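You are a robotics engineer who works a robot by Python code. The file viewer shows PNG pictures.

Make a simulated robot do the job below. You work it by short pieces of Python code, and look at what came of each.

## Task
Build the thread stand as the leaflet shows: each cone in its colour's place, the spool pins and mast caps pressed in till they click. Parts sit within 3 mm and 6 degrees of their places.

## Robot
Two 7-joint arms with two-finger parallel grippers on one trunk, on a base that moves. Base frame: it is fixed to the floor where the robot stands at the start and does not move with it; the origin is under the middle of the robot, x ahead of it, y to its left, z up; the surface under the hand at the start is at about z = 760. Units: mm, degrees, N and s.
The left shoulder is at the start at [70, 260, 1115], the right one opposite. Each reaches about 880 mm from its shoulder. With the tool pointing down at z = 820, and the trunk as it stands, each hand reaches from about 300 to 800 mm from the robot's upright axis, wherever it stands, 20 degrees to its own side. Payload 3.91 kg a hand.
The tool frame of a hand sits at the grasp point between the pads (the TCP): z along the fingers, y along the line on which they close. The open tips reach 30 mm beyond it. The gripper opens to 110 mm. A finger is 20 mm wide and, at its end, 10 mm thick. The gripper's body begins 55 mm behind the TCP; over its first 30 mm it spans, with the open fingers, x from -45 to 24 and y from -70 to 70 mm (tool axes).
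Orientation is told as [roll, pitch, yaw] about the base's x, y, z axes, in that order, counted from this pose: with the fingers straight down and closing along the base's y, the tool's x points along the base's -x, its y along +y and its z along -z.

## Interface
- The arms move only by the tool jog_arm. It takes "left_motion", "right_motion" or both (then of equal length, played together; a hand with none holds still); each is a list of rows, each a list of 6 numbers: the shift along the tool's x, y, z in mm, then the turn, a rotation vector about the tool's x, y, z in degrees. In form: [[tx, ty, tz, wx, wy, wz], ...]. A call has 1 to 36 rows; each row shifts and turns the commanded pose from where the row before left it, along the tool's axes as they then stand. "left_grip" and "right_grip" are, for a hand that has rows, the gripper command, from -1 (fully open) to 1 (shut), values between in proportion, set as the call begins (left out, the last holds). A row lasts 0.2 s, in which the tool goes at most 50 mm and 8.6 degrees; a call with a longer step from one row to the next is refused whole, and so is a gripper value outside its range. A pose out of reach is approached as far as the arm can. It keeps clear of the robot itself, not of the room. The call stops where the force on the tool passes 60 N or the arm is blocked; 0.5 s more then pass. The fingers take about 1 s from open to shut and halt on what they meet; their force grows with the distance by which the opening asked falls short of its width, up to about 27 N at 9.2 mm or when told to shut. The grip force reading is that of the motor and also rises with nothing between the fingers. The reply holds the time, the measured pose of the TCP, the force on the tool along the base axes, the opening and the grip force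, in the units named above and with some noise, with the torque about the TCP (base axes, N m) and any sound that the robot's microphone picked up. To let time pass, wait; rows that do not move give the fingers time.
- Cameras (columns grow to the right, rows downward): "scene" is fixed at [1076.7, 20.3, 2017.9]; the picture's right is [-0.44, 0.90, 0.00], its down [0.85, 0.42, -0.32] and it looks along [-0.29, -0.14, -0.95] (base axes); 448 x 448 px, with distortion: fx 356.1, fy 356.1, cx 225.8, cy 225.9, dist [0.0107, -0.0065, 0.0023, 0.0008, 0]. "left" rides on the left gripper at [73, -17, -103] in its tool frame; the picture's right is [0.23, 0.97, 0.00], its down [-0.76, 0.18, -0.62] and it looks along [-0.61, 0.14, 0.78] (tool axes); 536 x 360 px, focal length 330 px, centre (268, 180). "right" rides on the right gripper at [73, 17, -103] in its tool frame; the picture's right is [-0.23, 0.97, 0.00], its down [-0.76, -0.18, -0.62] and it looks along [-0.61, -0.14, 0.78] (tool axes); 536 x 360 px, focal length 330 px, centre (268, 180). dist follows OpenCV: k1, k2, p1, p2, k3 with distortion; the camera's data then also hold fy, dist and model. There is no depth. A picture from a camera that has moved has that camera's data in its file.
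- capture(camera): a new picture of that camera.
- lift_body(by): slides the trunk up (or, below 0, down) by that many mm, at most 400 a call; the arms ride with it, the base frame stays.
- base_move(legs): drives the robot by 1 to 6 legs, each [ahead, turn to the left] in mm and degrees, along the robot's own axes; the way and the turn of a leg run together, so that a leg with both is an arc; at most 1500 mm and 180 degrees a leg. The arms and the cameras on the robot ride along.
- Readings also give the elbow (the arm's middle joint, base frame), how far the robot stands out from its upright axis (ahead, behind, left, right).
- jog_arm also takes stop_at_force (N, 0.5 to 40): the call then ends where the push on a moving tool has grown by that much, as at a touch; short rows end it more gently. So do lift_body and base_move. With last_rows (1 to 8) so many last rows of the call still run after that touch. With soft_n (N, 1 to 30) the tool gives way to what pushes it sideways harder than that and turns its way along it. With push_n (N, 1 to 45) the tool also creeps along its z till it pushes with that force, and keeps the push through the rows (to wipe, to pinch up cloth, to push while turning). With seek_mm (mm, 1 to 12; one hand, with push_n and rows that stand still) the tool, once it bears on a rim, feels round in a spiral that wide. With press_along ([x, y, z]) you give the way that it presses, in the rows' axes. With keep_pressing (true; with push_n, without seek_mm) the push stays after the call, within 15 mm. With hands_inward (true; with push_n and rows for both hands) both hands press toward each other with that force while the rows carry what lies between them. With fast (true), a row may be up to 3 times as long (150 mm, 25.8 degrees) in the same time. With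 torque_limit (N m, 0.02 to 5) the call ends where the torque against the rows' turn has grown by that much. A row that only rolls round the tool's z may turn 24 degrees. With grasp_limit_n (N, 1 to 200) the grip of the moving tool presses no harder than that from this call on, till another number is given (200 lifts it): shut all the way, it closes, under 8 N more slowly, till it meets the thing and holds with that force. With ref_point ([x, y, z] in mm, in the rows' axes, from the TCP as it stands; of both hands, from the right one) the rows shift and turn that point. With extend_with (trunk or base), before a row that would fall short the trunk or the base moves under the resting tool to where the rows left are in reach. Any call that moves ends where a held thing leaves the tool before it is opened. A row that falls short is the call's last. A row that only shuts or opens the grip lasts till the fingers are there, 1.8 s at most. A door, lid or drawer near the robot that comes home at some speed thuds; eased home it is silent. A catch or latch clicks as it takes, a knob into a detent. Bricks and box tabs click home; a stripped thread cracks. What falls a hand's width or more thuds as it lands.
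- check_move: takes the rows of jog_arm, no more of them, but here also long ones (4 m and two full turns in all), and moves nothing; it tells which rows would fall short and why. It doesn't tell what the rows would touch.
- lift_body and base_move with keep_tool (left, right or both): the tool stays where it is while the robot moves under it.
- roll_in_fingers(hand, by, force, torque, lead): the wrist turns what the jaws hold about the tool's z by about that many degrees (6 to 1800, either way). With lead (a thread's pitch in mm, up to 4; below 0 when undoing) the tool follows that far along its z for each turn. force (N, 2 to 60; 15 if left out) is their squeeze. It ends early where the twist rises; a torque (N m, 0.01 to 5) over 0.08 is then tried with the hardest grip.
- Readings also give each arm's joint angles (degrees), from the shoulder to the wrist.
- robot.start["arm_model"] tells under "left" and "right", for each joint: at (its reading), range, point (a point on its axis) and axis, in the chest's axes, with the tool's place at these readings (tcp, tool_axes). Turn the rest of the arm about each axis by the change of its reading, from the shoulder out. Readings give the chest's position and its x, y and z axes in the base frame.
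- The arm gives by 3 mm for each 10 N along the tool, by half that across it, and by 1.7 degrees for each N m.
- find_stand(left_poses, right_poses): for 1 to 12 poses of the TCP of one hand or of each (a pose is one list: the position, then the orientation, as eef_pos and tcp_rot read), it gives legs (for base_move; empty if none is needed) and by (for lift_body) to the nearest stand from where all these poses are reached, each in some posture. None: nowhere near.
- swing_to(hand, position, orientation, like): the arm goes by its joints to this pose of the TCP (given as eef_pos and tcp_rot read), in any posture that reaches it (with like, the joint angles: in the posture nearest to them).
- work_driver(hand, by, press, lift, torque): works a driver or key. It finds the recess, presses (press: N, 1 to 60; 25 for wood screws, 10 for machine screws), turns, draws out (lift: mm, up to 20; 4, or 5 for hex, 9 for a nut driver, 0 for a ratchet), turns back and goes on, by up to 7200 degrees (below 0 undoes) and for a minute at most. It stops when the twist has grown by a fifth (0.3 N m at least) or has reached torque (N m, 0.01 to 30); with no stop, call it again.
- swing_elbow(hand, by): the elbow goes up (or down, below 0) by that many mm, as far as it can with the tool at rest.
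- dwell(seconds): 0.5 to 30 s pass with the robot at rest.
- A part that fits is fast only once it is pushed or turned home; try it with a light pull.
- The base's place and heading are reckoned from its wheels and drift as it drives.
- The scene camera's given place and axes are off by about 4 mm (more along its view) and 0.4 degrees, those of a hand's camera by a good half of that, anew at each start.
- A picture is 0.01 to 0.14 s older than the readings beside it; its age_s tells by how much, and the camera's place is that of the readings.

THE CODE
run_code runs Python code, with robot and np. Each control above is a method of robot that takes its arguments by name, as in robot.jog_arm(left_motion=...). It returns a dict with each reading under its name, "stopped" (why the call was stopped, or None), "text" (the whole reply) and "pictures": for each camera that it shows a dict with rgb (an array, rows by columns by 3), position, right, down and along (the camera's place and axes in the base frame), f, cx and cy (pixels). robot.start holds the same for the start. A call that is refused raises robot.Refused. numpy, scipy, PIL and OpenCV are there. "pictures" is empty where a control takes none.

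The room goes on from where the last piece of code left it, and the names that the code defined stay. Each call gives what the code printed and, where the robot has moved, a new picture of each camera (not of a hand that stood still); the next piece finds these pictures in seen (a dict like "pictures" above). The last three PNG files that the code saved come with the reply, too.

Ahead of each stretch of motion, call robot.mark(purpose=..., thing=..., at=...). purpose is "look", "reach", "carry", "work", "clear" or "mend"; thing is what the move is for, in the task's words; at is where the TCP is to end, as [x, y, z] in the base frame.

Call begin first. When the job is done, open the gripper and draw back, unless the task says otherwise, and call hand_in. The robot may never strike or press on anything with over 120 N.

Request:
begin()

```text
The code runs in /workdir/runs/start0.
time: 0.0
left_eef_pos: [387.0, 26.8, 1121.6]
left_tcp_rot: [0.0, 0.0, 0.0]
left_ft_force: [-0.4, 0.2, 0.8]
left_moment: [0.02, 0.02, -0.01]
left_width: 109.9
left_grasp_force: 0.1
left_joint angles: [138.6, 6.8, -96.9, 108.5, -71.1, 45.1, -163.4]
left_elbow: [323.8, 274.3, 1396.6]
right_eef_pos: [452.7, -478.9, 1016.0]
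right_tcp_rot: [0.0, 0.0, 0.0]
right_ft_force: [0.4, 0.0, 0.2]
right_moment: [-0.04, -0.03, 0.01]
right_width: 110.1
right_grasp_force: 0.0
right_joint angles: [-25.1, 136.4, 14.2, 107.1, -58.2, 33.5, 133.3]
right_elbow: [216.1, -517.2, 1356.0]
trunk travel left (down, up): [-625.0, 315.0]
robot x, y, heading: [-2.5, -1.0, -0.1]
stands out: [507.0, 284.0, 338.0, 597.0]
chest position: [-0.1, 0.8, 1114.7]
chest axes: [[1.0, 0.0, -0.0001], [0.0, 1.0, 0.0002], [0.0001, -0.0002, 1.0]]
at 0 s; pictures: scene, right, left
```

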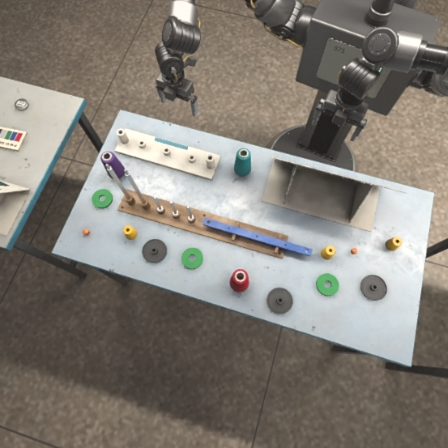

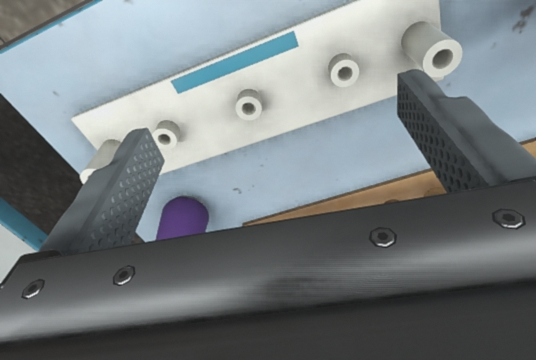

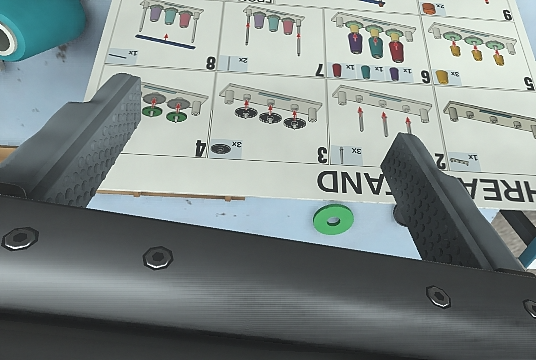

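```python
from PIL import Image
import cv2, json
print(robot.start.keys())
for k,v in robot.start['pictures'].items():
    print(k,{a:(b if a!='rgb' else b.shape) for a,b in v.items()})
def save(img,name,s=3,crop=None,rot=0):
    if crop: img=img[crop[1]:crop[3],crop[0]:crop[2]]
    im=Image.fromarray(img).resize((int(img.shape[1]*s),int(img.shape[0]*s)),Image.LANCZOS)
    if rot: im=im.rotate(rot,expand=True)
    im.save(name)
P=robot.start['pictures']
save(P['scene']['rgb'],'s.png',4,(40,90,448,380))
save(P['left']['rgb'],'l.png',3,(0,0,536,240),180)
print(robot.start['arm_model'])
```

```text
dict_keys(['stopped', 'text', 'time', 'left_eef_pos', 'left_tcp_rot', 'left_ft_force', 'left_moment', 'left_width', 'left_grasp_force', 'left_joint angles', 'left_elbow', 'right_eef_pos', 'right_tcp_rot', 'right_ft_force', 'right_moment', 'right_width', 'right_grasp_force', 'right_joint angles', 'right_elbow', 'trunk travel left (down, up)', 'robot x, y, heading', 'stands out', 'chest position', 'chest axes', 'pictures', 'arm_model'])
scene {'position': array([1076.7,   20.3, 2017.9]), 'right': array([-0.4449,  0.8956,  0.    ]), 'down': array([ 0.8474,  0.4209, -0.3238]), 'along': array([-0.29  , -0.144 , -0.9461]), 'f': 356.1, 'cx': 225.8, 'cy': 225.9, 'fy': 356.1, 'dist': array([ 0.0107, -0.0065,  0.0023,  0.0008,  0.    ]), 'model': 'radial', 'age_s': 0.035, 'rgb': (448, 448, 3)}
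right {'position': array([ 378.5, -461.1, 1120.3]), 'right': array([2.263e-01, 9.741e-01, 5.000e-04]), 'down': array([ 0.7607, -0.177 ,  0.6244]), 'along': array([ 0.6083, -0.1409, -0.7811]), 'f': 330.0, 'cx': 268.0, 'cy': 180.0, 'age_s': 0.045, 'rgb': (360, 536, 3)}
left {'position': array([ 314.3,    8.7, 1223.5]), 'right': array([-2.283e-01,  9.736e-01, -2.000e-04]), 'down': array([0.7618, 0.1788, 0.6226]), 'along': array([ 0.6062,  0.142 , -0.7825]), 'f': 330.0, 'cx': 268.0, 'cy': 180.0, 'age_s': 0.04, 'rgb': (360, 536, 3)}
{'left': {'at': [138.58, 6.76, -96.93, 108.49, -71.05, 45.13, -163.39], 'range': [[-66.0, 170.0], [-23.0, 147.0], [-147.0, 147.0], [2.0, 144.0], [-84.0, 84.0], [-115.0, 115.0], [-172.0, 172.0]], 'point': [[69.8, 188.0, 0.0], [69.8, 260.4, 0.0], [144.4, 273.7, 84.6], [323.6, 274.4, 282.1], [333.2, 42.5, 251.0], [385.8, 26.8, 196.3], [385.8, 26.8, 141.3]], 'axis': [[0.0, -1.0, 0.0002], [-0.75, 0.0001, 0.6614], [-0.6569, -0.1178, -0.7448], [0.7351, 0.1198, -0.6673], [-0.6762, 0.2009, -0.7088], [0.2852, 0.9585, -0.0004], [-0.0001, 0.0005, 1.0]], 'slides': [False, False, False, False, False, False, False], 'tcp': [385.8, 26.7, 6.3], 'tool_axes': [[-1.0, -0.0007, -0.0001], [-0.0007, 1.0, -0.0005], [0.0001, -0.0005, -1.0]]}, 'right': {'at': [-25.05, 136.44, 14.19, 107.05, -58.25, 33.51, 133.31], 'range': [[-66.0, 170.0], [-23.0, 147.0], [-147.0, 147.0], [2.0, 144.0], [-84.0, 84.0], [-115.0, 115.0], [-172.0, 172.0]], 'point': [[69.8, -187.6, 0.1], [69.8, -259.9, 0.1], [104.7, -338.2, 74.7], [215.4, -515.1, 240.6], [423.0, -447.7, 156.0], [452.3, -478.8, 91.3], [452.4, -478.8, 36.3]], 'axis': [[0.0, -1.0, 0.0002], [-0.906, 0.0001, 0.4233], [0.3067, -0.689, 0.6567], [0.0607, 0.7027, 0.7089], [0.5718, -0.6066, 0.5523], [0.7276, 0.686, 0.0001], [0.0003, -0.0002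, -1.0]], 'slides': [False, False, False, False, False, False, False], 'tcp': [452.4, -478.8, -98.7], 'tool_axes': [[-1.0, -0.0001, -0.0003], [-0.0001, 1.0, -0.0002], [0.0003, -0.0002, -1.0]]}}
at 0 s; pictures: s.png, l.png
```

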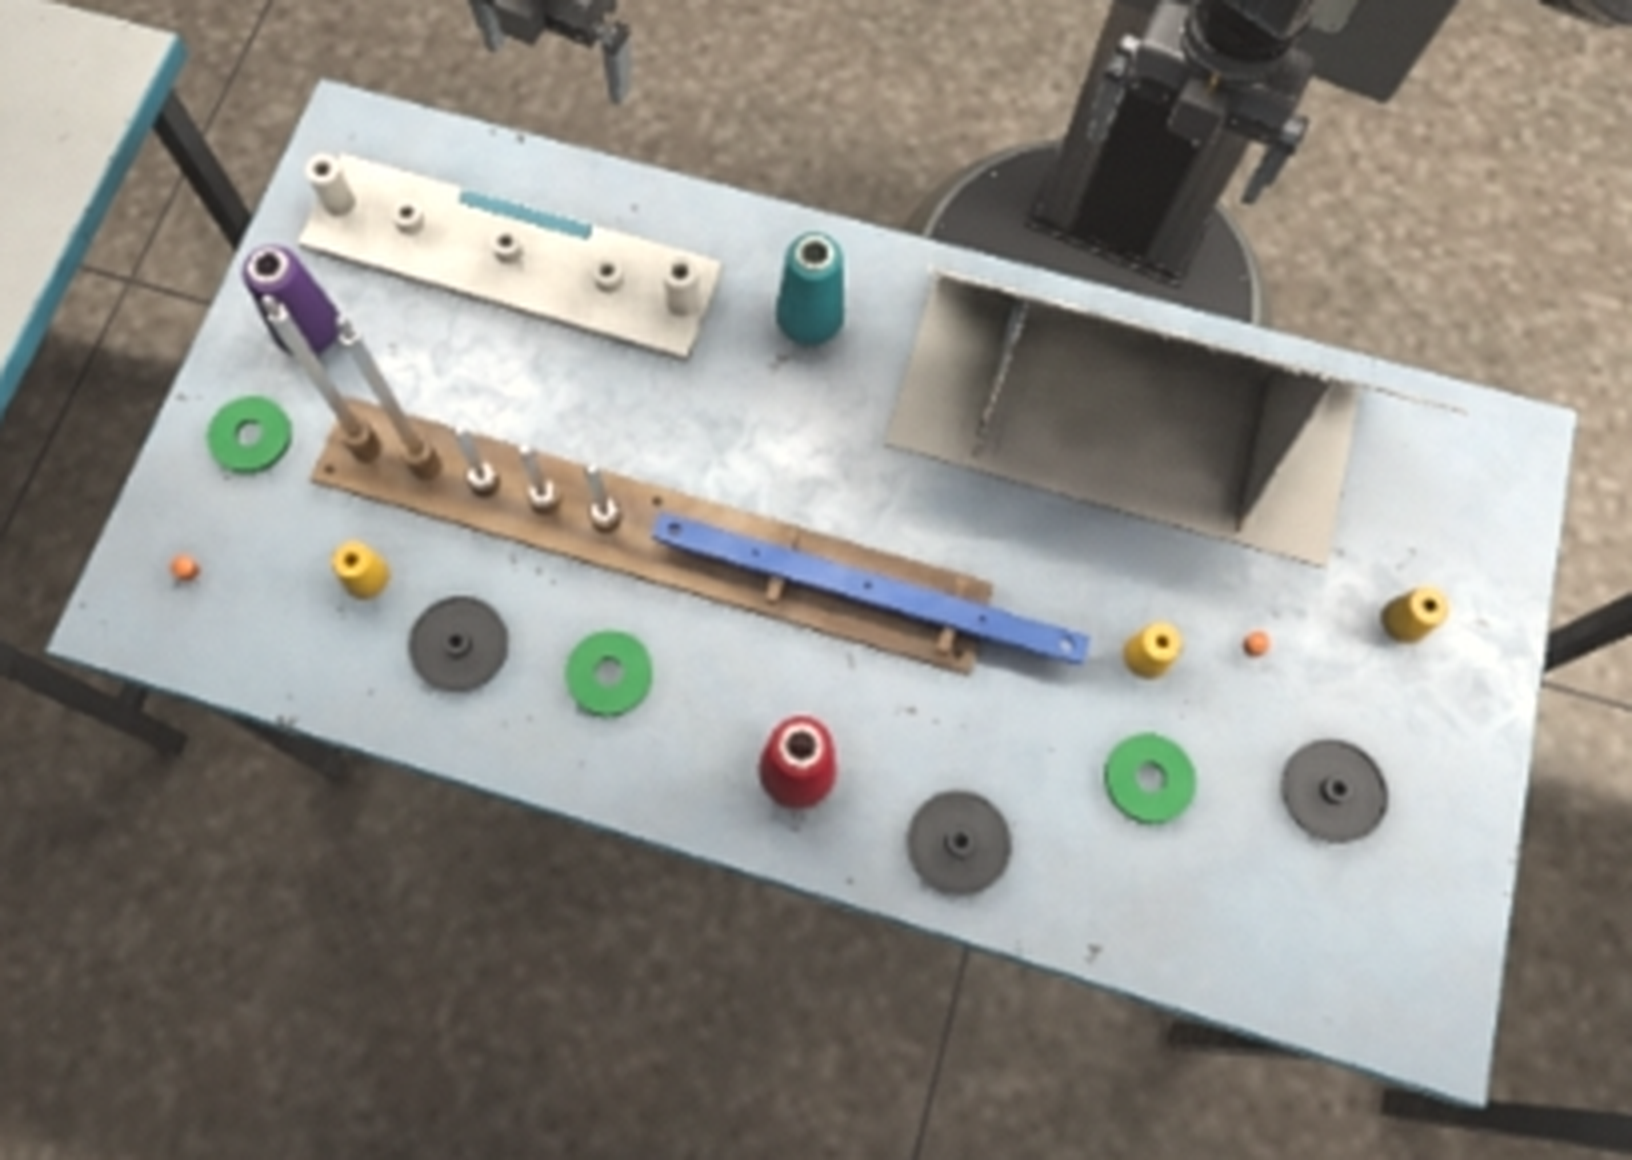

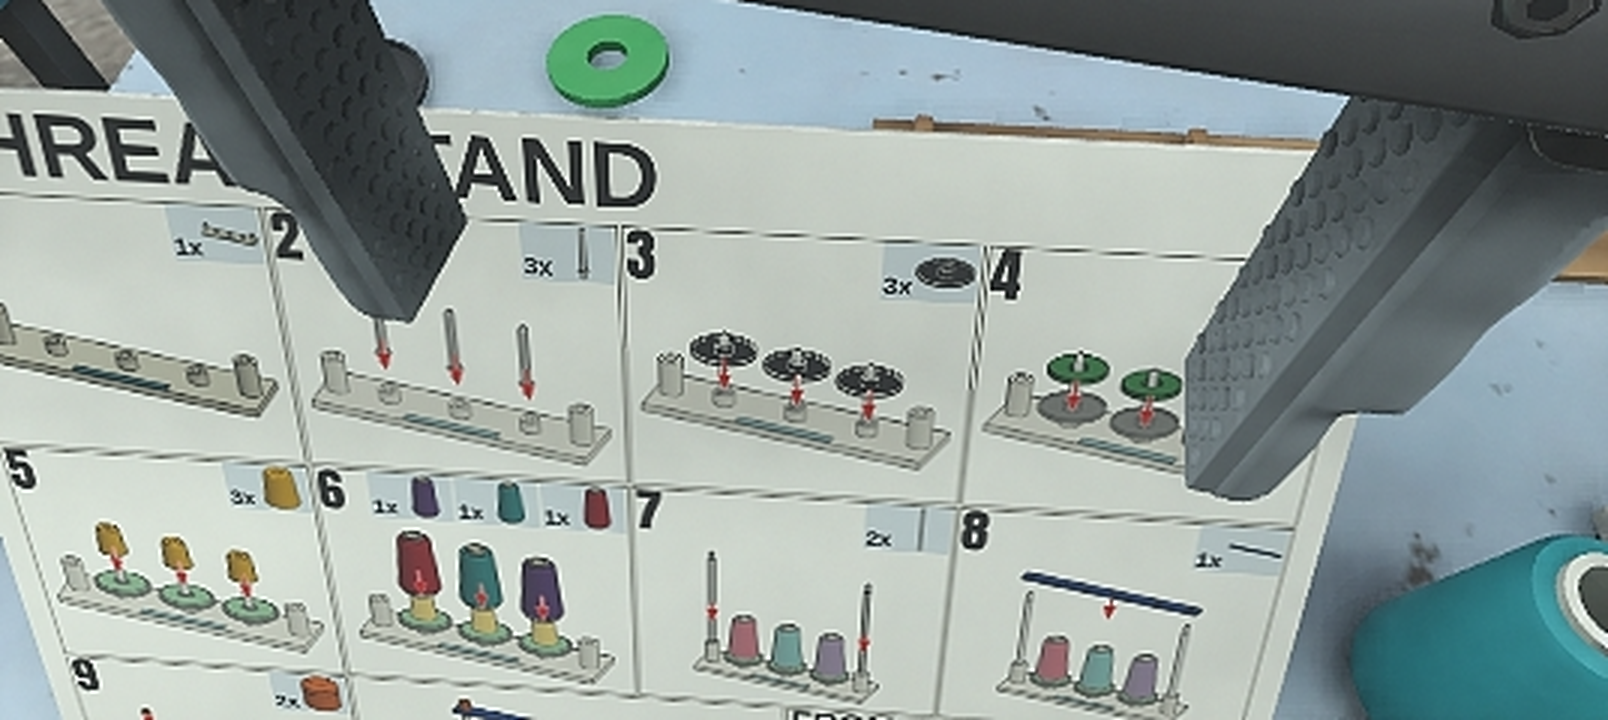

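```python
from scipy.spatial.transform import Rotation as Rot
np.set_printoptions(precision=1,suppress=True,linewidth=150)
def ray(c,u,v):
    if 'dist' in c:
        K=np.array([[c['f'],0,c['cx']],[0,c.get('fy',c['f']),c['cy']],[0,0,1.]])
        x,y=cv2.undistortPoints(np.array([[[u,v]]],float),K,np.array(c['dist'],float))[0,0]
    else:
        x=(u-c['cx'])/c['f'];y=(v-c['cy'])/c['f']
    d=np.array(c['along'])+x*np.array(c['right'])+y*np.array(c['down'])
    return np.array(c['position'],float),d/np.linalg.norm(d)
def onz(c,u,v,z):
    o,d=ray(c,u,v);return o+d*(z-o[2])/d[2]
def proj(c,p):
    p=np.atleast_2d(np.array(p,float))-c['position']
    x=p@c['right']/(p@c['along']);y=p@c['down']/(p@c['along'])
    if 'dist' in c:
        k1,k2,p1,p2,k3=c['dist'];r2=x*x+y*y;f=1+k1*r2+k2*r2*r2
        x,y=x*f+2*p1*x*y+p2*(r2+2*x*x),y*f+p1*(r2+2*y*y)+2*p2*x*y
    return np.squeeze(np.stack([c['cx']+c['f']*x,c['cy']+c['f']*y],-1))
def tri(obs):
    A=np.zeros((3,3));b=np.zeros(3)
    for c,u,v in obs:
        o,d=ray(c,u,v);M=np.eye(3)-np.outer(d,d);A+=M;b+=M@o
    p=np.linalg.solve(A,b)
    return p,[np.linalg.norm(np.cross(p-ray(c,u,v)[0],ray(c,u,v)[1])).round(1) for c,u,v in obs]
S0=P['scene']
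def s4(x,y): return (x+.5)/4-.5+40,(y+.5)/4-.5+90
pts={'tblA':(322,82,760),'tblB':(1575,412,760),'tblC':(1485,1103,760),'tblD':(50,650,760),
'base1':(342,155,768),'base2':(722,262,768),'base3':(690,355,768),'base4':(300,243,768),
'sockR':(322,168,810),'p1':(405,212,785),'p2':(505,241,785),'p3':(606,269,785),'sockL':(680,270,810),
'teal':(810,312,760),'tealtop':(815,252,880),'purpletop':(268,263,880),'red':(798,770,760),'redtop':(800,744,880),
'felt1':(249,433,765),'felt2':(609,672,765),'felt3':(1150,777,765),'disc1':(458,643,765),'disc2':(959,842,765),'disc3':(1335,790,765),
'y1':(363,575,760),'y2':(1151,653,760),'y3':(1410,617,760),'cap1':(184,568,770),'cap2':(1256,643,770),
'mast1':(362,447,768),'mast2':(424,466,768),'pin1':(484,483,768),'pin2':(543,501,768),'pin3':(605,519,768),
'barR':(674,527,800),'barL':(1067,645,800),'rack1':(340,398,765),'rack2':(992,583,765),'rack3':(972,672,765),'rack4':(312,480,765),
'lf1':(886,443,762),'lf2':(1327,565,762)}
for k,(x,y,z) in pts.items(): print(k,onz(S0,*s4(x,y),z))
R0=P['right'];L0=P['left']
save(R0['rgb'],'r.png',3,(0,0,536,260))
for n,(x,y),(u,v) in [('sockL',(680,270),(442,58)),('p3',(606,269),(344,72)),('p2',(505,241),(249,107)),('p1',(405,212),(164,138))]:
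    print(n,tri([(S0,*s4(x,y)),(R0,u,v)]))
print(tri([(S0,*s4(1150,777)),(L0,333.5,220)]))
```

```text
tblA [ 427.6 -798.2  760. ]
tblB [214.1 482.6 760. ]
tblC [853.  585.8 760. ]
tblD [1061.8 -692.5  760. ]
base1 [ 498.5 -727.4  768. ]
base2 [ 436.7 -322.8  768. ]
base3 [ 542.2 -304.5  768. ]
base4 [ 605.  -710.8  768. ]
sockR [ 539.5 -712.   810. ]
p1 [ 535.1 -626.2  785. ]
p2 [ 519.6 -520.8  785. ]
p3 [ 502.9 -416.6  785. ]
sockL [ 483.9 -343.5  810. ]
teal [ 444.  -221.8  760. ]
tealtop [ 447.2 -221.   880. ]
purpletop [ 677.8 -660.1  880. ]
red [858.4 -35.4 760. ]
redtop [859.7 -37.8 880. ]
felt1 [ 801.6 -645.1  765. ]
felt2 [ 855.4 -226.2  765. ]
felt3 [726.9 244.2 765. ]
disc1 [ 892.5 -361.8  765. ]
disc2 [853.4 116.7 765. ]
disc3 [665.3 392.8 765. ]
y1 [ 874.5 -475.   760. ]
y2 [619.5 205.3 760. ]
y3 [482.  404.5 760. ]
cap1 [ 943.3 -622.2  770. ]
cap2 [572.2 285.1 770. ]
mast1 [ 766.9 -539.5  768. ]
mast2 [ 757.6 -476.8  768. ]
pin1 [ 747.4 -417.4  768. ]
pin2 [ 738.5 -358.8  768. ]
pin3 [ 728.5 -298.2  768. ]
barR [ 716.4 -230.3  800. ]
barL [660.2 130.7 800. ]
rack1 [ 731.8 -586.6  765. ]
rack2 [624.3  49.9 765. ]
rack3 [709.7  66.8 765. ]
rack4 [ 816.  -565.5  765. ]
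lf1 [539.3 -95.9 762. ]
lf2 [469.  320.1 762. ]
sockL (array([ 500.5, -337. ,  839.6]), [np.float64(3.1), np.float64(3.1)])
p3 (array([ 511. , -413.2,  800.2]), [np.float64(2.3), np.float64(2.3)])
p2 (array([ 526.7, -515.1,  800.4]), [np.float64(1.0), np.float64(1.0)])
p1 (array([ 541.9, -618.6,  800.6]), [np.float64(0.5), np.float64(0.5)])
(array([730.2, 239.5, 773.2]), [np.float64(3.3), np.float64(3.3)])
at 0 s; pictures: r.png
```

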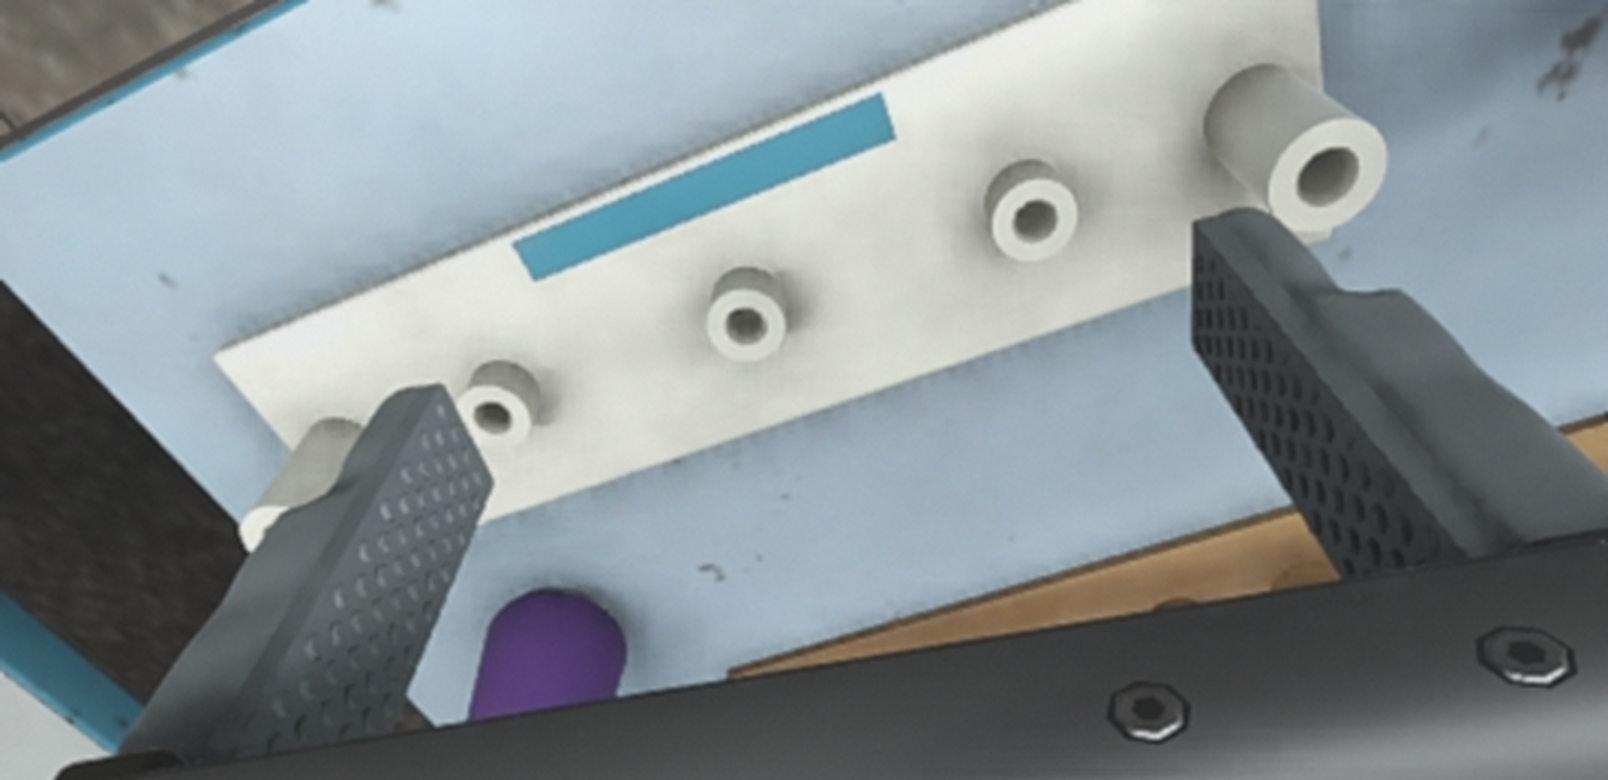

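```python
R00=np.diag([-1.,1,-1])
def Rm(rpy): return Rot.from_euler('xyz',rpy,degrees=True).as_matrix()@R00
def rpy(R): return Rot.from_matrix(R@R00).as_euler('xyz',degrees=True)
ST=dict(robot.start)
def upd(r):
    for k,v in r.items():
        if k!='pictures': ST[k]=v
    return r
def pose(h): return np.array(ST[h+'_eef_pos'],float),Rm(ST[h+'_tcp_rot'])
CAMP={'left':np.array([73,-17,-103.]),'right':np.array([73,17,-103.])}
CAMT={}
for h in ['left','right']:
    p,R=pose(h);c=P[h]
    CAMT[h]={'position':R.T@(c['position']-p),'right':R.T@c['right'],'down':R.T@c['down'],'along':R.T@c['along']}
    print(h,{k:np.round(v,4).tolist() for k,v in CAMT[h].items()})
def camat(h,p,R):
    t=CAMT[h];return dict(position=p+R@t['position'],right=R@t['right'],down=R@t['down'],along=R@t['along'],f=330.,cx=268.,cy=180.)
# leaflet top edge
for z in [950,1000,1050]:
    print(z,onz(S0,*s4(935,272),z),onz(S0,*s4(1345,385),z),onz(L0,300,199,z),onz(L0,480,205,z),onz(L0,110,190,z))
for i in range(4):
    c=robot.capture(camera='scene');print(c.keys());break
```

```text
left {'position': [72.7, -18.1, -101.9], 'right': [0.2283, 0.9736, 0.0002], 'down': [-0.7618, 0.1788, -0.6226], 'along': [-0.6062, 0.142, 0.7825]}
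right {'position': [74.2, 17.8, -104.3], 'right': [-0.2263, 0.9741, -0.0005], 'down': [-0.7607, -0.177, -0.6244], 'along': [-0.6083, -0.1409, 0.7811]}
950 [ 458.1 -106.7  950. ] [404.6 237.7 950. ] [544.3  99.1 950. ] [506.7 299.1 950. ] [ 578.9 -105.5  950. ]
1000 [ 487.1 -100.8 1000. ] [ 436.1  227.5 1000. ] [ 502.3   82.5 1000. ] [ 471.5  246.  1000. ] [ 530.5  -84.6 1000. ]
1050 [ 516.1  -94.8 1050. ] [ 467.5  217.3 1050. ] [ 460.2   66.  1050. ] [ 436.3  192.9 1050. ] [ 482.1  -63.7 1050. ]
dict_keys(['stopped', 'text', 'taken', 'pictures'])
at 0 s; pictures: none, as the robot has not moved
```

```python
AM=robot.start['arm_model']
def fk(h,q,all=False):
    m=AM[h];R=np.eye(3);t=np.zeros(3);pts=[]
    for i in range(7):
        a=np.array(m['axis'][i]);a=a/np.linalg.norm(a);p=np.array(m['point'][i])
        pts.append(R@p+t)
        Ri=Rot.from_rotvec(a*np.radians(q[i]-m['at'][i])).as_matrix()
        t=t+R@(p-Ri@p);R=R@Ri
    out=(R@np.array(m['tcp'])+t,R@np.array(m['tool_axes']).T)
    return out+(pts,) if all else out
for h in AM:
    pts=np.array(AM[h]['point']);print(h,np.linalg.norm(np.diff(pts,axis=0),axis=1),np.linalg.norm(pts[3]-pts[1]),np.linalg.norm(pts[5]-pts[3]))
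L=[[665,393,790,0,0,0],[853,117,790,0,0,0],[511,-413,900,0,0,-30],[527,-515,900,0,0,-30]]
Rr=[[943,-622,790,0,0,0],[892,-362,790,0,0,0],[527,-515,900,0,0,0],[500,-337,1080,0,0,0]]
for a,b in [(L,Rr),(None,Rr),(L,None),(L[:2],None)]:
    try:
        kw={}
        if a: kw['left_poses']=a
        if b: kw['right_poses']=b
        r=robot.find_stand(**kw);print(r['text'])
    except Exception as e: print(e)
```

```text
left [ 72.4 113.6 266.7 234.2  77.5  55. ] 379.72470290988446 269.3255279397035
right [ 72.3 113.6 266.6 234.1  77.5  55. ] 379.69283638225255 282.3646401375357
legs: None
by: None
legs: [[0.0, -76.0], [618.5, 0.0], [0.0, 136.0]]
by: -300.0
legs: [[0.0, -56.3], [270.4, 0.0], [0.0, 26.3]]
by: 0.0
legs: [[0.0, -18.4], [237.2, 0.0], [0.0, 3.4]]
by: 0.0
at 0 s; pictures: scene
```

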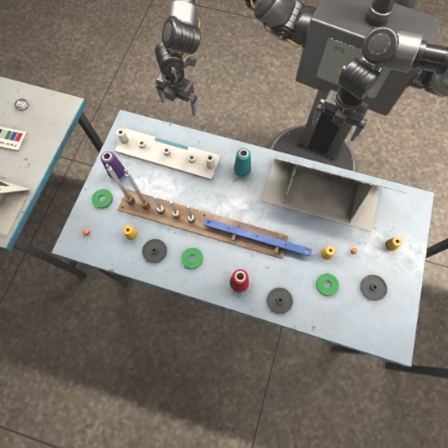

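```python
def cap(cam,n=1):
    cs=[robot.capture(camera=cam)['pictures'][cam] for i in range(n)]
    c=dict(cs[-1]);c['rgb']=np.mean([x['rgb'].astype(float) for x in cs],0).round().astype(np.uint8)
    for k in ['position','right','down','along']: c[k]=np.mean([x[k] for x in cs],0)
    return c
S0=cap('scene',8)
save(S0['rgb'],'s1.png',8,(75,120,255,280))
save(S0['rgb'],'s2.png',8,(220,140,420,320))
save(S0['rgb'],'s3.png',5,(200,0,448,220))
from scipy.optimize import least_squares
def ik(h,p,R,q0=None,tries=6,marg=4):
    m=AM[h];rg=np.array(m['range']);lo=rg[:,0]+marg;hi=rg[:,1]-marg
    best=None;rs=np.random.RandomState(0)
    for t in range(tries):
        q=np.clip(q0 if (t==0 and q0 is not None) else rs.uniform(lo,hi),lo+1e-3,hi-1e-3)
        def f(q):
            a,B=fk(h,q);return np.r_[a-p,200*Rot.from_matrix(B@R.T).as_rotvec()]
        s=least_squares(f,q,bounds=(lo,hi),max_nfev=60)
        e=np.linalg.norm(s.fun)
        if best is None or e<best[0]: best=(e,s.x)
        if e<.5:break
    return best
for h in AM:
  for e in [2,20,60,100,144]:
    q=np.array(AM[h]['at']);q[3]=e;q[4]=0;a,B,pts=fk(h,q,True);print(h,e,np.linalg.norm(pts[5]-pts[1]))
```

```text
left 2 689.0347208405407
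left 20 688.4749069372904
left 60 627.8239677099098
left 100 492.60876870259267
left 144 279.3798178478581
right 2 688.9493341679045
right 20 688.3944266011827
right 60 627.7616543891912
right 100 492.57285976521996
right 144 279.37948140777956
at 0 s; pictures: s1.png, s2.png, s3.png
```

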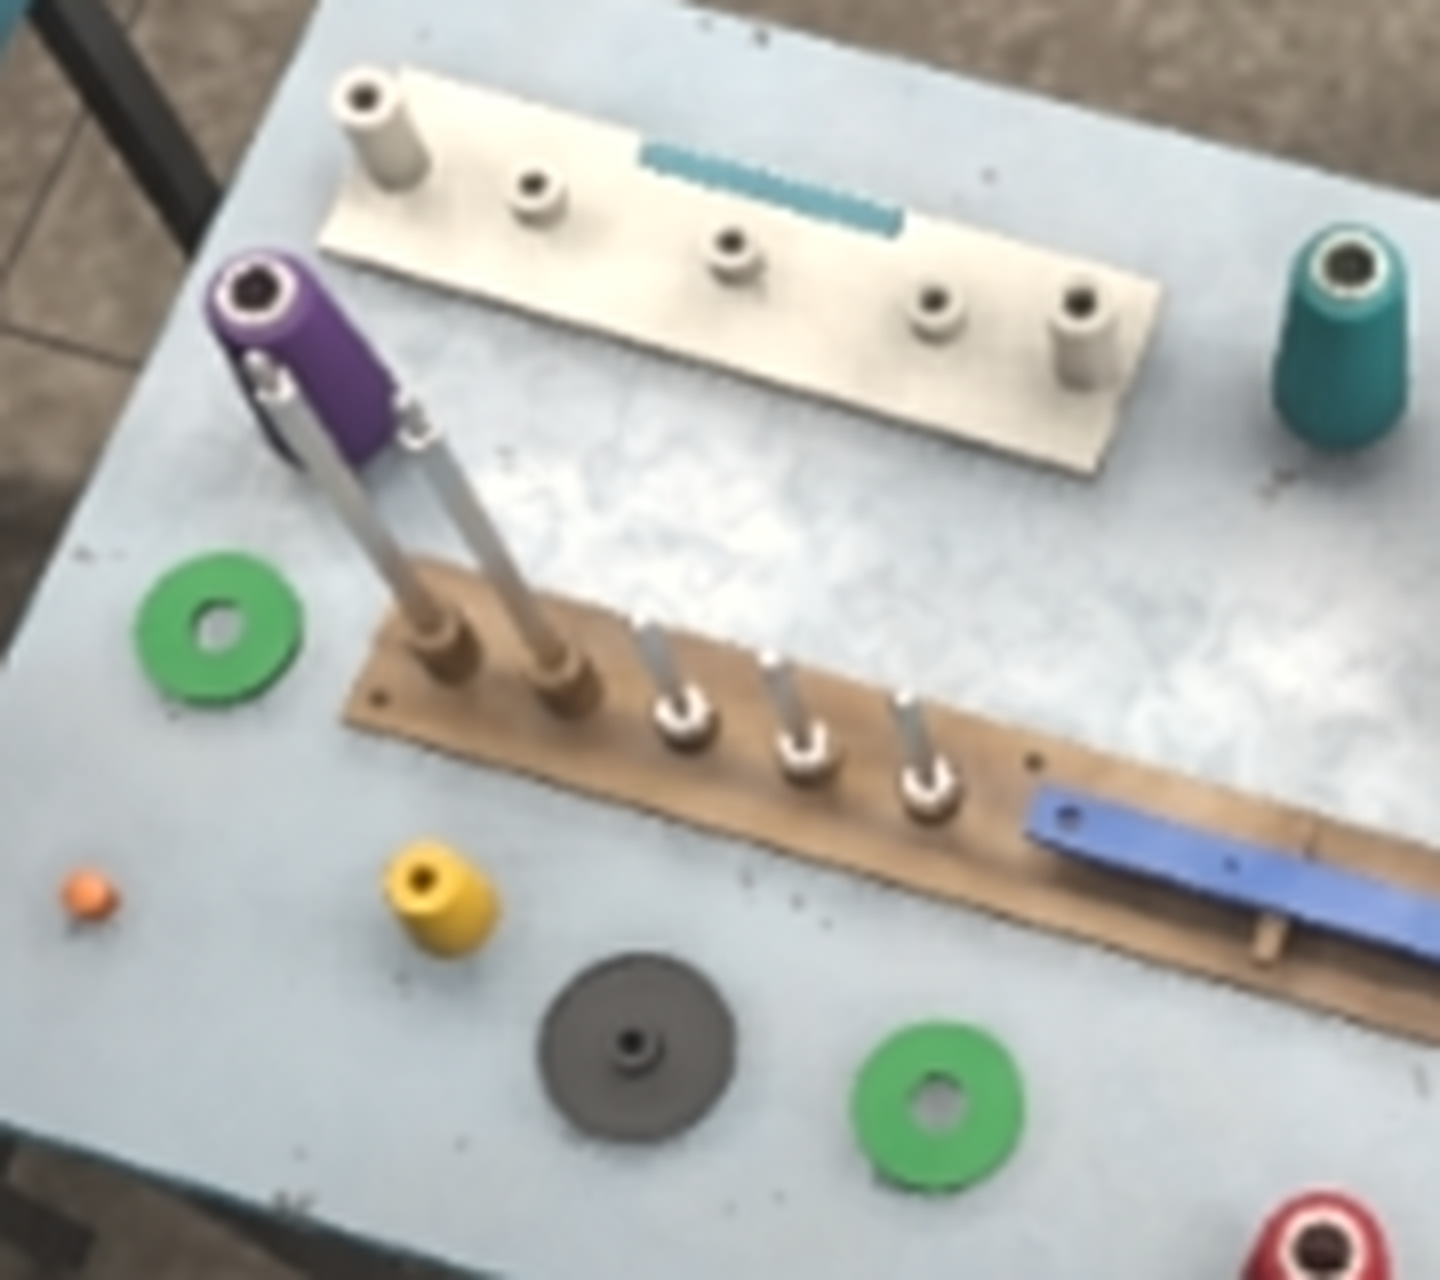

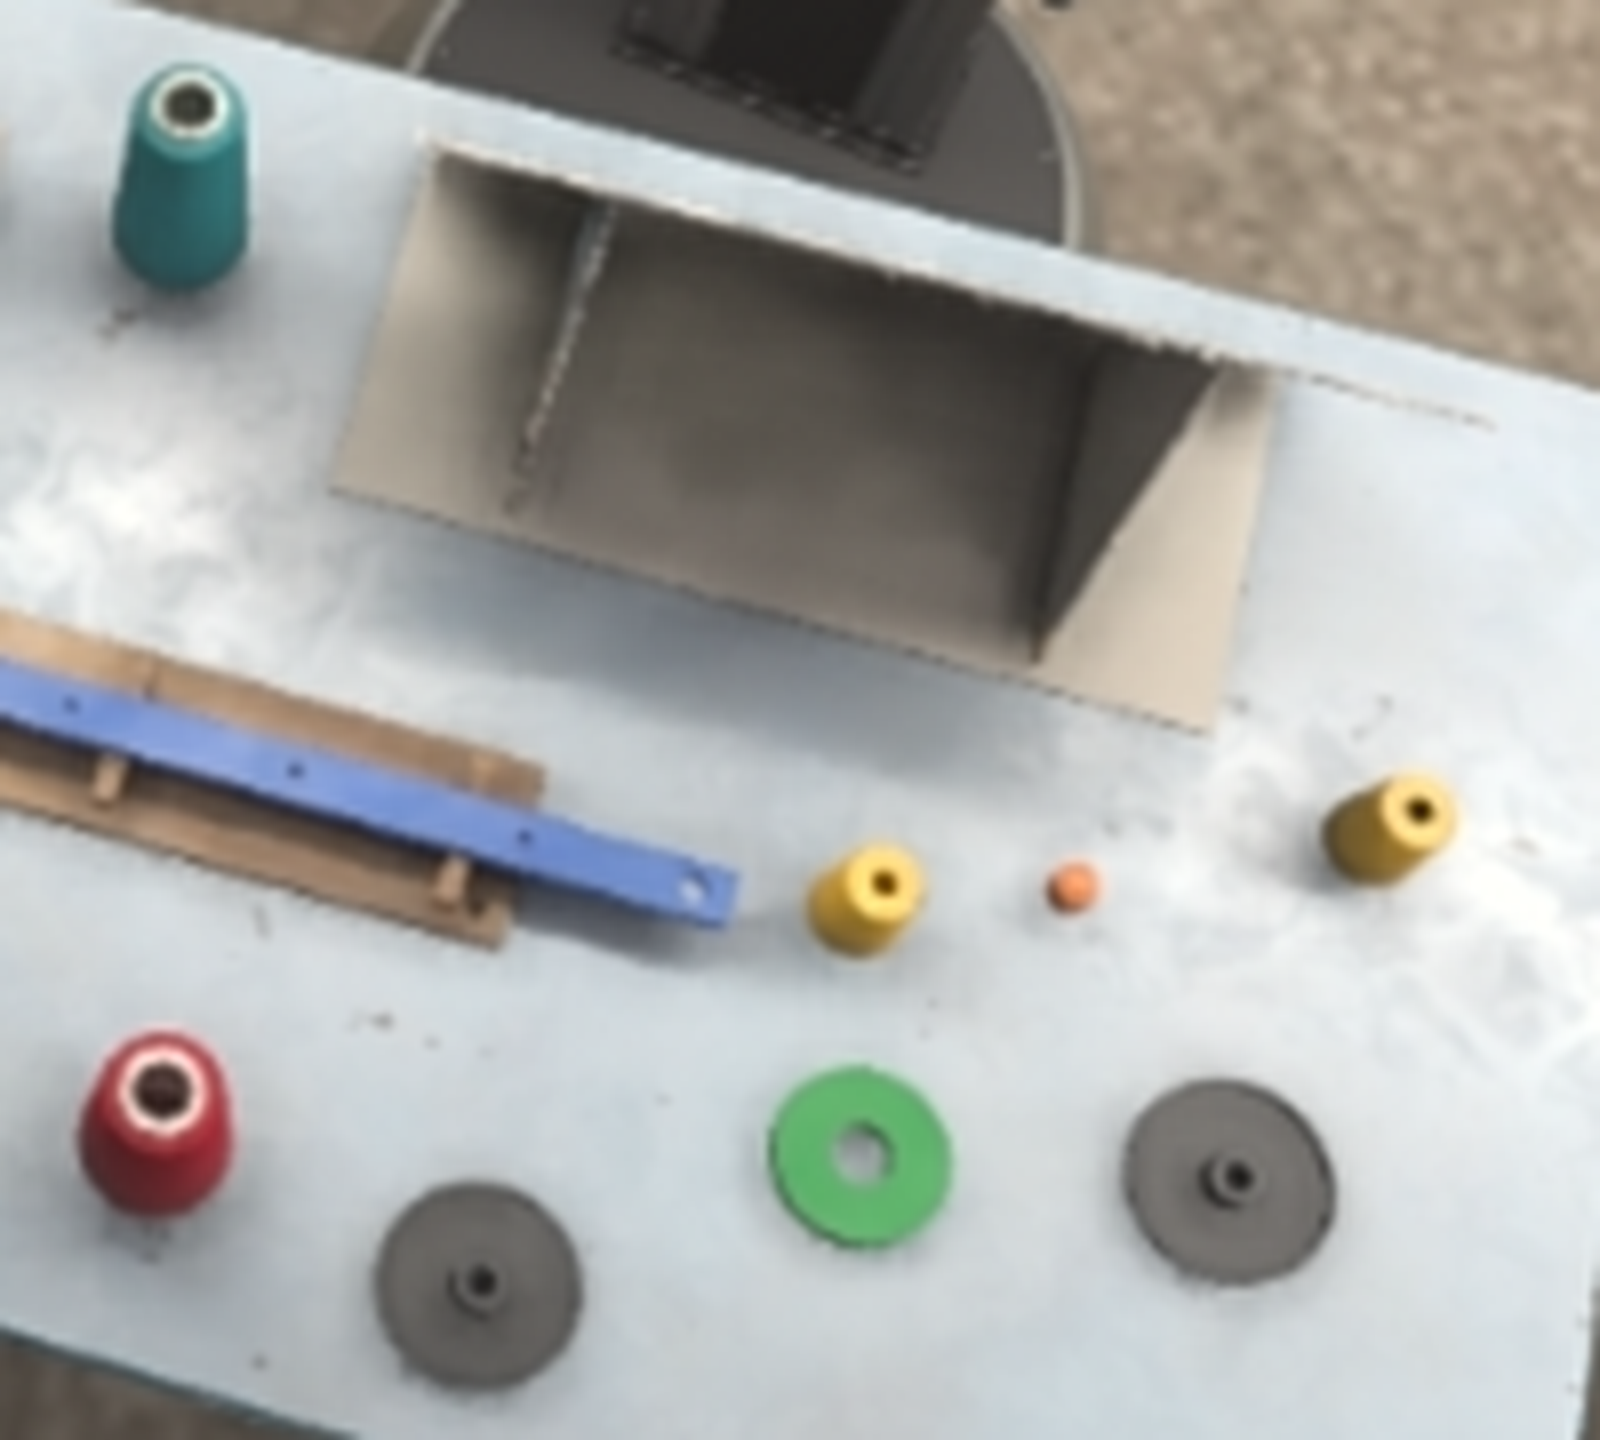

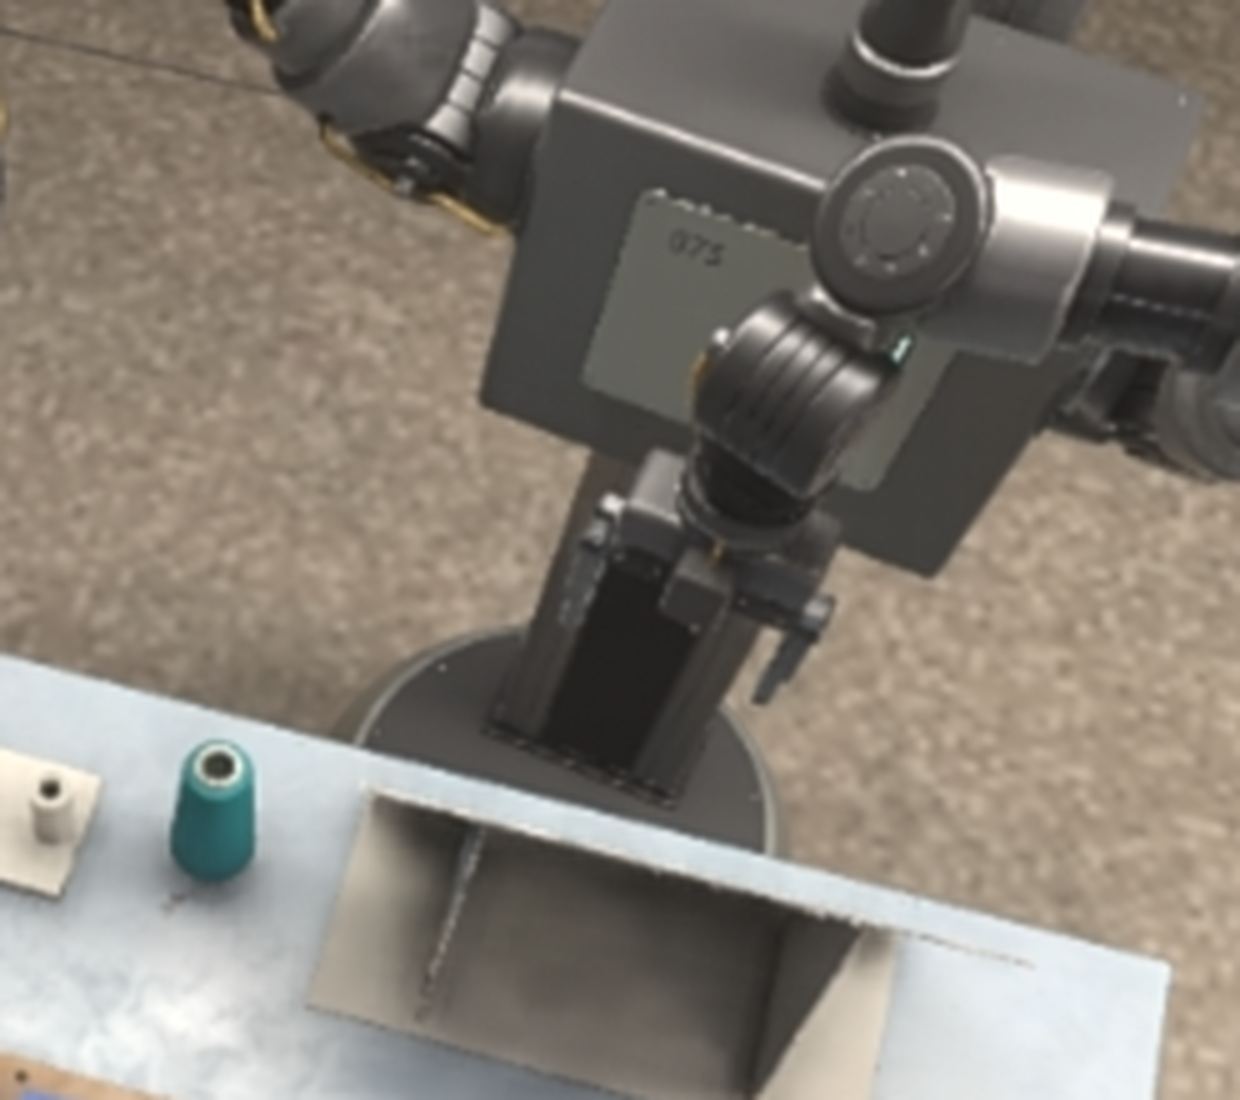

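```python
def s3(x,y): return (x+.5)/5-.5+200,(y+.5)/5-.5
def sa(x,y): return (x+.5)/8-.5+75,(y+.5)/8-.5+120
def sb(x,y): return (x+.5)/8-.5+220,(y+.5)/8-.5+140
for z in [800,850,900,950]: print('chest bottom',z,onz(S0,*s3(485,403),z),onz(S0,*s3(932,577),z))
for z in [1150,1200,1250]: print('chest top',z,onz(S0,*s3(562,95),z),onz(S0,*s3(1205,95),z))
for z in [200,300,400]: print('col',z,onz(S0,*s3(485,730),z),onz(S0,*s3(672,806),z),onz(S0,*s3(775,830),z),onz(S0,*s3(530,628),z))
def vert(c,b,t,zb):
    B=onz(c,*b,zb);o,d=ray(c,*t);s=((B-o)[:2]@d[:2])/(d[:2]@d[:2]);return B,o+s*d
for n,b,t,zb in [('mast1',(450,655),(255,357),768),('mast2',(570,688),(405,403),768),('pin1',(688,722),(642,622),768),('pin2',(808,757),(770,657),768),('pin3',(930,792),(905,695),768),
   ('purple',(340,405),(256,288),760),('teal',(1339,383),(1349,265),760),('y1',(452,910),(422,878),760),('sockL',(1083,360),(1080,300),770),('sockR',(398,160),(363,97),770)]:
    print(n,*vert(S0,sa(*b),sa(*t),zb))
for n,b,t,zb in [('y2',(856,910),(884,883),760),('y3',(1370,838),(1420,810),760),('red',(156,1142),(162,1090),760)]:
    print(n,*vert(S0,sb(*b),sb(*t),zb))
print('disc dia',np.linalg.norm(onz(S0,*sa(538,1046),768)-onz(S0,*sa(737,1046),768)),'felt',np.linalg.norm(onz(S0,*sa(852,1105),768)-onz(S0,*sa(1025,1105),768)))
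print('cone',np.linalg.norm(onz(S0,*sb(80,1142),768)-onz(S0,*sb(233,1142),768)),'holder',np.linalg.norm(onz(S0,*sb(810,910),768)-onz(S0,*sb(903,915),768)),'cap',np.linalg.norm(onz(S0,*sb(1047,886),775)-onz(S0,*sb(1099,886),775)))
```

```text
chest bottom 800 [  -9.2 -187.   800. ] [ -9.2 203.  800. ]
chest bottom 850 [  35.4 -178.5  850. ] [ 35.3 195.5 850. ]
chest bottom 900 [  80. -170.  900.] [ 79.9 188.  900. ]
chest bottom 950 [ 124.5 -161.5  950. ] [124.5 180.5 950. ]
chest top 1150 [  55.7 -177.8 1150. ] [-127.2  191.3 1150. ]
chest top 1200 [ 114.6 -166.4 1200. ] [ -57.8  181.5 1200. ]
chest top 1250 [ 173.4 -154.9 1250. ] [  11.6  171.6 1250. ]
col 200 [-109.4 -106.8  200. ] [-112.3  124.4  200. ] [-135.5  240.7  200. ] [-262.4 -112.8  200. ]
col 300 [-44.2 -99.8 300. ] [-46.9 118.7 300. ] [-68.8 228.6 300. ] [-188.8 -105.5  300. ]
col 400 [ 21.1 -92.8 400. ] [ 18.5 113.  400. ] [ -2.1 216.5 400. ] [-115.1  -98.2  400. ]
mast1 [ 766. -537.  768.] [ 766.4 -537.3 1058.9]
mast2 [ 755.3 -477.4  768. ] [ 756.5 -478.2 1055. ]
pin1 [ 745.5 -418.7  768. ] [ 745.1 -418.4  885.4]
pin2 [ 735.8 -359.5  768. ] [ 735.9 -359.6  889.1]
pin3 [ 725.8 -299.9  768. ] [ 725.4 -299.6  888.4]
purple [ 673.6 -659.   760. ] [ 677.6 -661.4  877.5]
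teal [ 443.6 -222.8  760. ] [ 443.7 -223.1  872.7]
y1 [ 873.2 -472.9  760. ] [ 874.3 -473.3  809.5]
sockL [ 493.2 -339.2  770. ] [ 492.7 -338.4  828.2]
sockR [ 546.  -701.3  770. ] [ 547.5 -702.4  826.7]
y2 [622.4 203.2 760. ] [622.3 203.  806.5]
y3 [485.8 400.7 760. ] [486.4 401.7 808.6]
red [859.1 -35.3 760. ] [859.6 -37.  878.2]
disc dia 90.12340592447454 felt 77.82774941386407
cone 67.2280723058156 holder 41.692816539793185 cap 23.308552504393028
at 0 s; pictures: none, as the robot has not moved
```

```python
np.set_printoptions(precision=2,suppress=True,linewidth=150)
for h in ['left','right']:
  for i in range(3):
    c=robot.capture(camera=h)['pictures'][h];print(h,c['position'],np.round(c['along'],5).tolist(),c['age_s'])
  a,B=fk(h,AM[h]['at']);print(a+np.array(ST['chest position']))
print([m for m in dir(robot) if not m.startswith('_')])
def Rz(a): return Rot.from_euler('z',a,degrees=True).as_matrix()
def tochest(p,A,hd,zc): return Rz(-hd)@(np.array(p,float)-[A[0],A[1],zc])
import time;t=time.time()
# reach map for left arm, tool down, yaw free
def ikfree(h,p,q0=None,marg=5):
    m=AM[h];rg=np.array(m['range']);lo=rg[:6,0]+marg;hi=rg[:6,1]-marg;best=None
    for q in [np.array(m['at'][:6]),np.array([80,10,-60 if h=='left' else 60,60,-40,60.])]:
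        def f(q):
            a,B=fk(h,np.r_[q,0]);return np.r_[a-p,200*(B[:,2]-[0,0,-1])]
        s=least_squares(f,np.clip(q,lo+.01,hi-.01),bounds=(lo,hi),max_nfev=40);e=np.linalg.norm(s.fun)
        if best is None or e<best[0]: best=(e,s.x)
        if e<1:break
    return best
for z in [-400,-300,-150]:
    print('z',z,' y=-200..800')
    for x in range(750,150,-100):
        print(x,' '.join('%3d'%min(999,ikfree('left',np.array([x,y,z]))[0]) for y in range(-200,801,100)))
print(time.time()-t)
```

```text
left [ 314.3    8.7 1223.5] [0.6062, 0.142, -0.7825] 0.04
left [ 314.3    8.7 1223.5] [0.6062, 0.142, -0.7825] 0.04
left [ 314.3    8.7 1223.5] [0.6062, 0.142, -0.7825] 0.04
[ 385.7   27.5 1121. ]
right [ 378.5 -461.1 1120.3] [0.6083, -0.1409, -0.7811] 0.045
right [ 378.5 -461.1 1120.3] [0.6083, -0.1409, -0.7811] 0.045
right [ 378.5 -461.1 1120.3] [0.6083, -0.1409, -0.7811] 0.045
[ 452.3 -478.  1016. ]
['Refused', 'start']
z -400  y=-200..800
750 143 102  67  47  36  35  42  59  84 118 160
650 101  55  13   0   0   0   0   0  26  61 104
550  69  16   0   0   0   0   0   0   0  11  55
450  51   0   0   0   0   0   0   0   0   0  14
350  50   0   0   0   0   0   0   0   0   0   0
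250  64  20   0   0  21  24   0   0   0   0   0
z -300  y=-200..800
750 137  90  55  36  27  26  34  50  75 107 147
650  95  46   3   0   0   0   0   0  21  54  95
550  64  10   0   0   0   0   0   0   0   8  50
450  49   0   0   0   0   0   0   0   0   0  13
350  52   0   0   0   0   4   0   0   0   0   0
250  73  24   0  31  66  70  43   0   0   0   0
z -150  y=-200..800
750 133  87  55  39  32  32  41  57  81 111 148
650  94  46   4   0   0   0   0   5  31  63 102
550  64  11   0   0   0   0   0   0   0  23  62
450  46   0   0   0   0   0   0   0  26  32   0
350  46   0   0   0  13  17   0   0  96   0   0
250  62   6   0  45  83  89  63   3   0   0   0
10.731834411621094
at 0 s; pictures: none, as the robot has not moved
```

```python
from scipy.spatial.transform import Slerp
LOG=[]
def mkpath(p0,R0,wps,step=40,rstep=7,blend=40,n=None,ease=True):
    """wps: list of (p,R or None); returns list of poses along a corner-rounded path"""
    Ps=[np.array(p0,float)];Rs=[R0]
    for p,R in wps: Ps.append(np.array(p,float));Rs.append(Rs[-1] if R is None else R)
    m=len(Ps)-1;U=np.linspace(0,m,200*m+1);Ps=np.array(Ps)
    X=np.stack([np.interp(U,np.arange(m+1),Ps[:,i]) for i in range(3)],1)
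    for k in range(1,m):
        l0=np.linalg.norm(Ps[k]-Ps[k-1]);l1=np.linalg.norm(Ps[k+1]-Ps[k])
        if min(l0,l1)<1e-6: continue
        b=min(blend,.45*l0,.45*l1);a0=k-b/l0;a1=k+b/l1
        A=Ps[k]+(Ps[k-1]-Ps[k])*b/l0;B=Ps[k]+(Ps[k+1]-Ps[k])*b/l1
        for i in np.where((U>a0)&(U<a1))[0]:
            t=.5*(U[i]-a0)/(k-a0) if U[i]<k else .5+.5*(U[i]-k)/(a1-k)
            X[i]=(1-t)**2*A+2*t*(1-t)*Ps[k]+t*t*B
    sl=Slerp(np.arange(m+1),Rot.from_matrix(np.array(Rs)));Q=sl(U)
    dl=np.linalg.norm(np.diff(X,axis=0),axis=1)/step;da=np.degrees((Q[:-1].inv()*Q[1:]).magnitude())/rstep
    s=np.r_[0,np.cumsum(np.maximum(dl,da)+1e-9)]
    N=int(np.ceil(s[-1]+(1 if ease and s[-1]>1.5 else 0))) if n is None else n
    N=max(N,1);w=np.ones(N)
    if ease and N>=3: w[0]=w[-1]=.5
    ss=np.cumsum(w)/w.sum()*s[-1];u=np.clip(np.interp(ss,s,U),0,m)
    return [(np.array([np.interp(x,U,X[:,i]) for i in range(3)]),sl(x).as_matrix()) for x in u]
def torows(p0,R0,path):
    rows=[]
    for p,R in path:
        rows.append(np.r_[R0.T@(p-p0),np.degrees(Rot.from_matrix(R0.T@R).as_rotvec())].round(3).tolist());p0,R0=p,R
    return rows
def grip(w): return float(np.clip(1-2*w/110,-1,1))
def show(r,hs):
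    s='t=%.1f stopped=%s'%(ST['time'],r.get('stopped'))
    for h in hs: s+='\n %s pos %s rot %s F %s M %s w %.1f gf %.1f elbow %s q %s'%(h,ST[h+'_eef_pos'],ST[h+'_tcp_rot'],ST[h+'_ft_force'],ST[h+'_moment'],ST[h+'_width'],ST[h+'_grasp_force'],ST[h+'_elbow'],ST[h+'_joint angles'])
    known=('time','left_','right_','trunk','robot x','stands','chest')
    ex=[l for l in r['text'].split('\n') if l.strip() and not l.startswith(known)]
    print(s+'\n chest %s base %s'%(ST['chest position'],ST['robot x, y, heading']),*ex,sep='\n ')
def move(h,wps,w=None,step=40,rstep=7,blend=40,hold=0,ease=True,check=False,**kw):
    p0,R0=pose(h);rows=torows(p0,R0,mkpath(p0,R0,wps,step,rstep,blend,ease=ease))+[[0]*6]*hold
    if check:
        r=robot.check_move(**{h+'_motion':rows});print(len(rows),r['text']);return r
    a={h+'_motion':rows}
    if w is not None: a[h+'_grip']=grip(w)
    r=upd(robot.jog_arm(**a,**kw));LOG.append(r);show(r,[h]);return r
r=move('left',[([340,75,1075],Rm([0,12,0]))],check=True);print(r.keys())
robot.mark(purpose='look',thing='leaflet',at=[340,75,1075])
r=move('left',[([340,75,1075],Rm([0,12,0]))])
L1=cap('left',4);save(L1['rgb'],'l.png',3,(0,0,536,260),180)
p,R=pose('left');print(R.T@(L1['position']-p))
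```

```text
4 every row is in reach
dict_keys(['stopped', 'text', 'every row is in reach', 'pictures'])
t=1.2 stopped=None
 left pos [338.2, 74.5, 1074.6] rot [-0.2, 11.9, 0.0] F [-0.6, -0.7, 0.2] M [-0.02, 0.0, -0.01] w 109.9 gf 0.0 elbow [347.0, 329.6, 1366.8] q [133.1, 15.1, -97.1, 121.7, -63.5, 48.2, -154.9]
 chest [-0.1, 1.0, 1114.2] base [-2.5, -1.0, -0.1]
 left joints allow a turn about the tool's z of: [20.0, -330.0]
[  71.97  -17.16 -101.89]
at 1 s; pictures: scene, left, l.png
```

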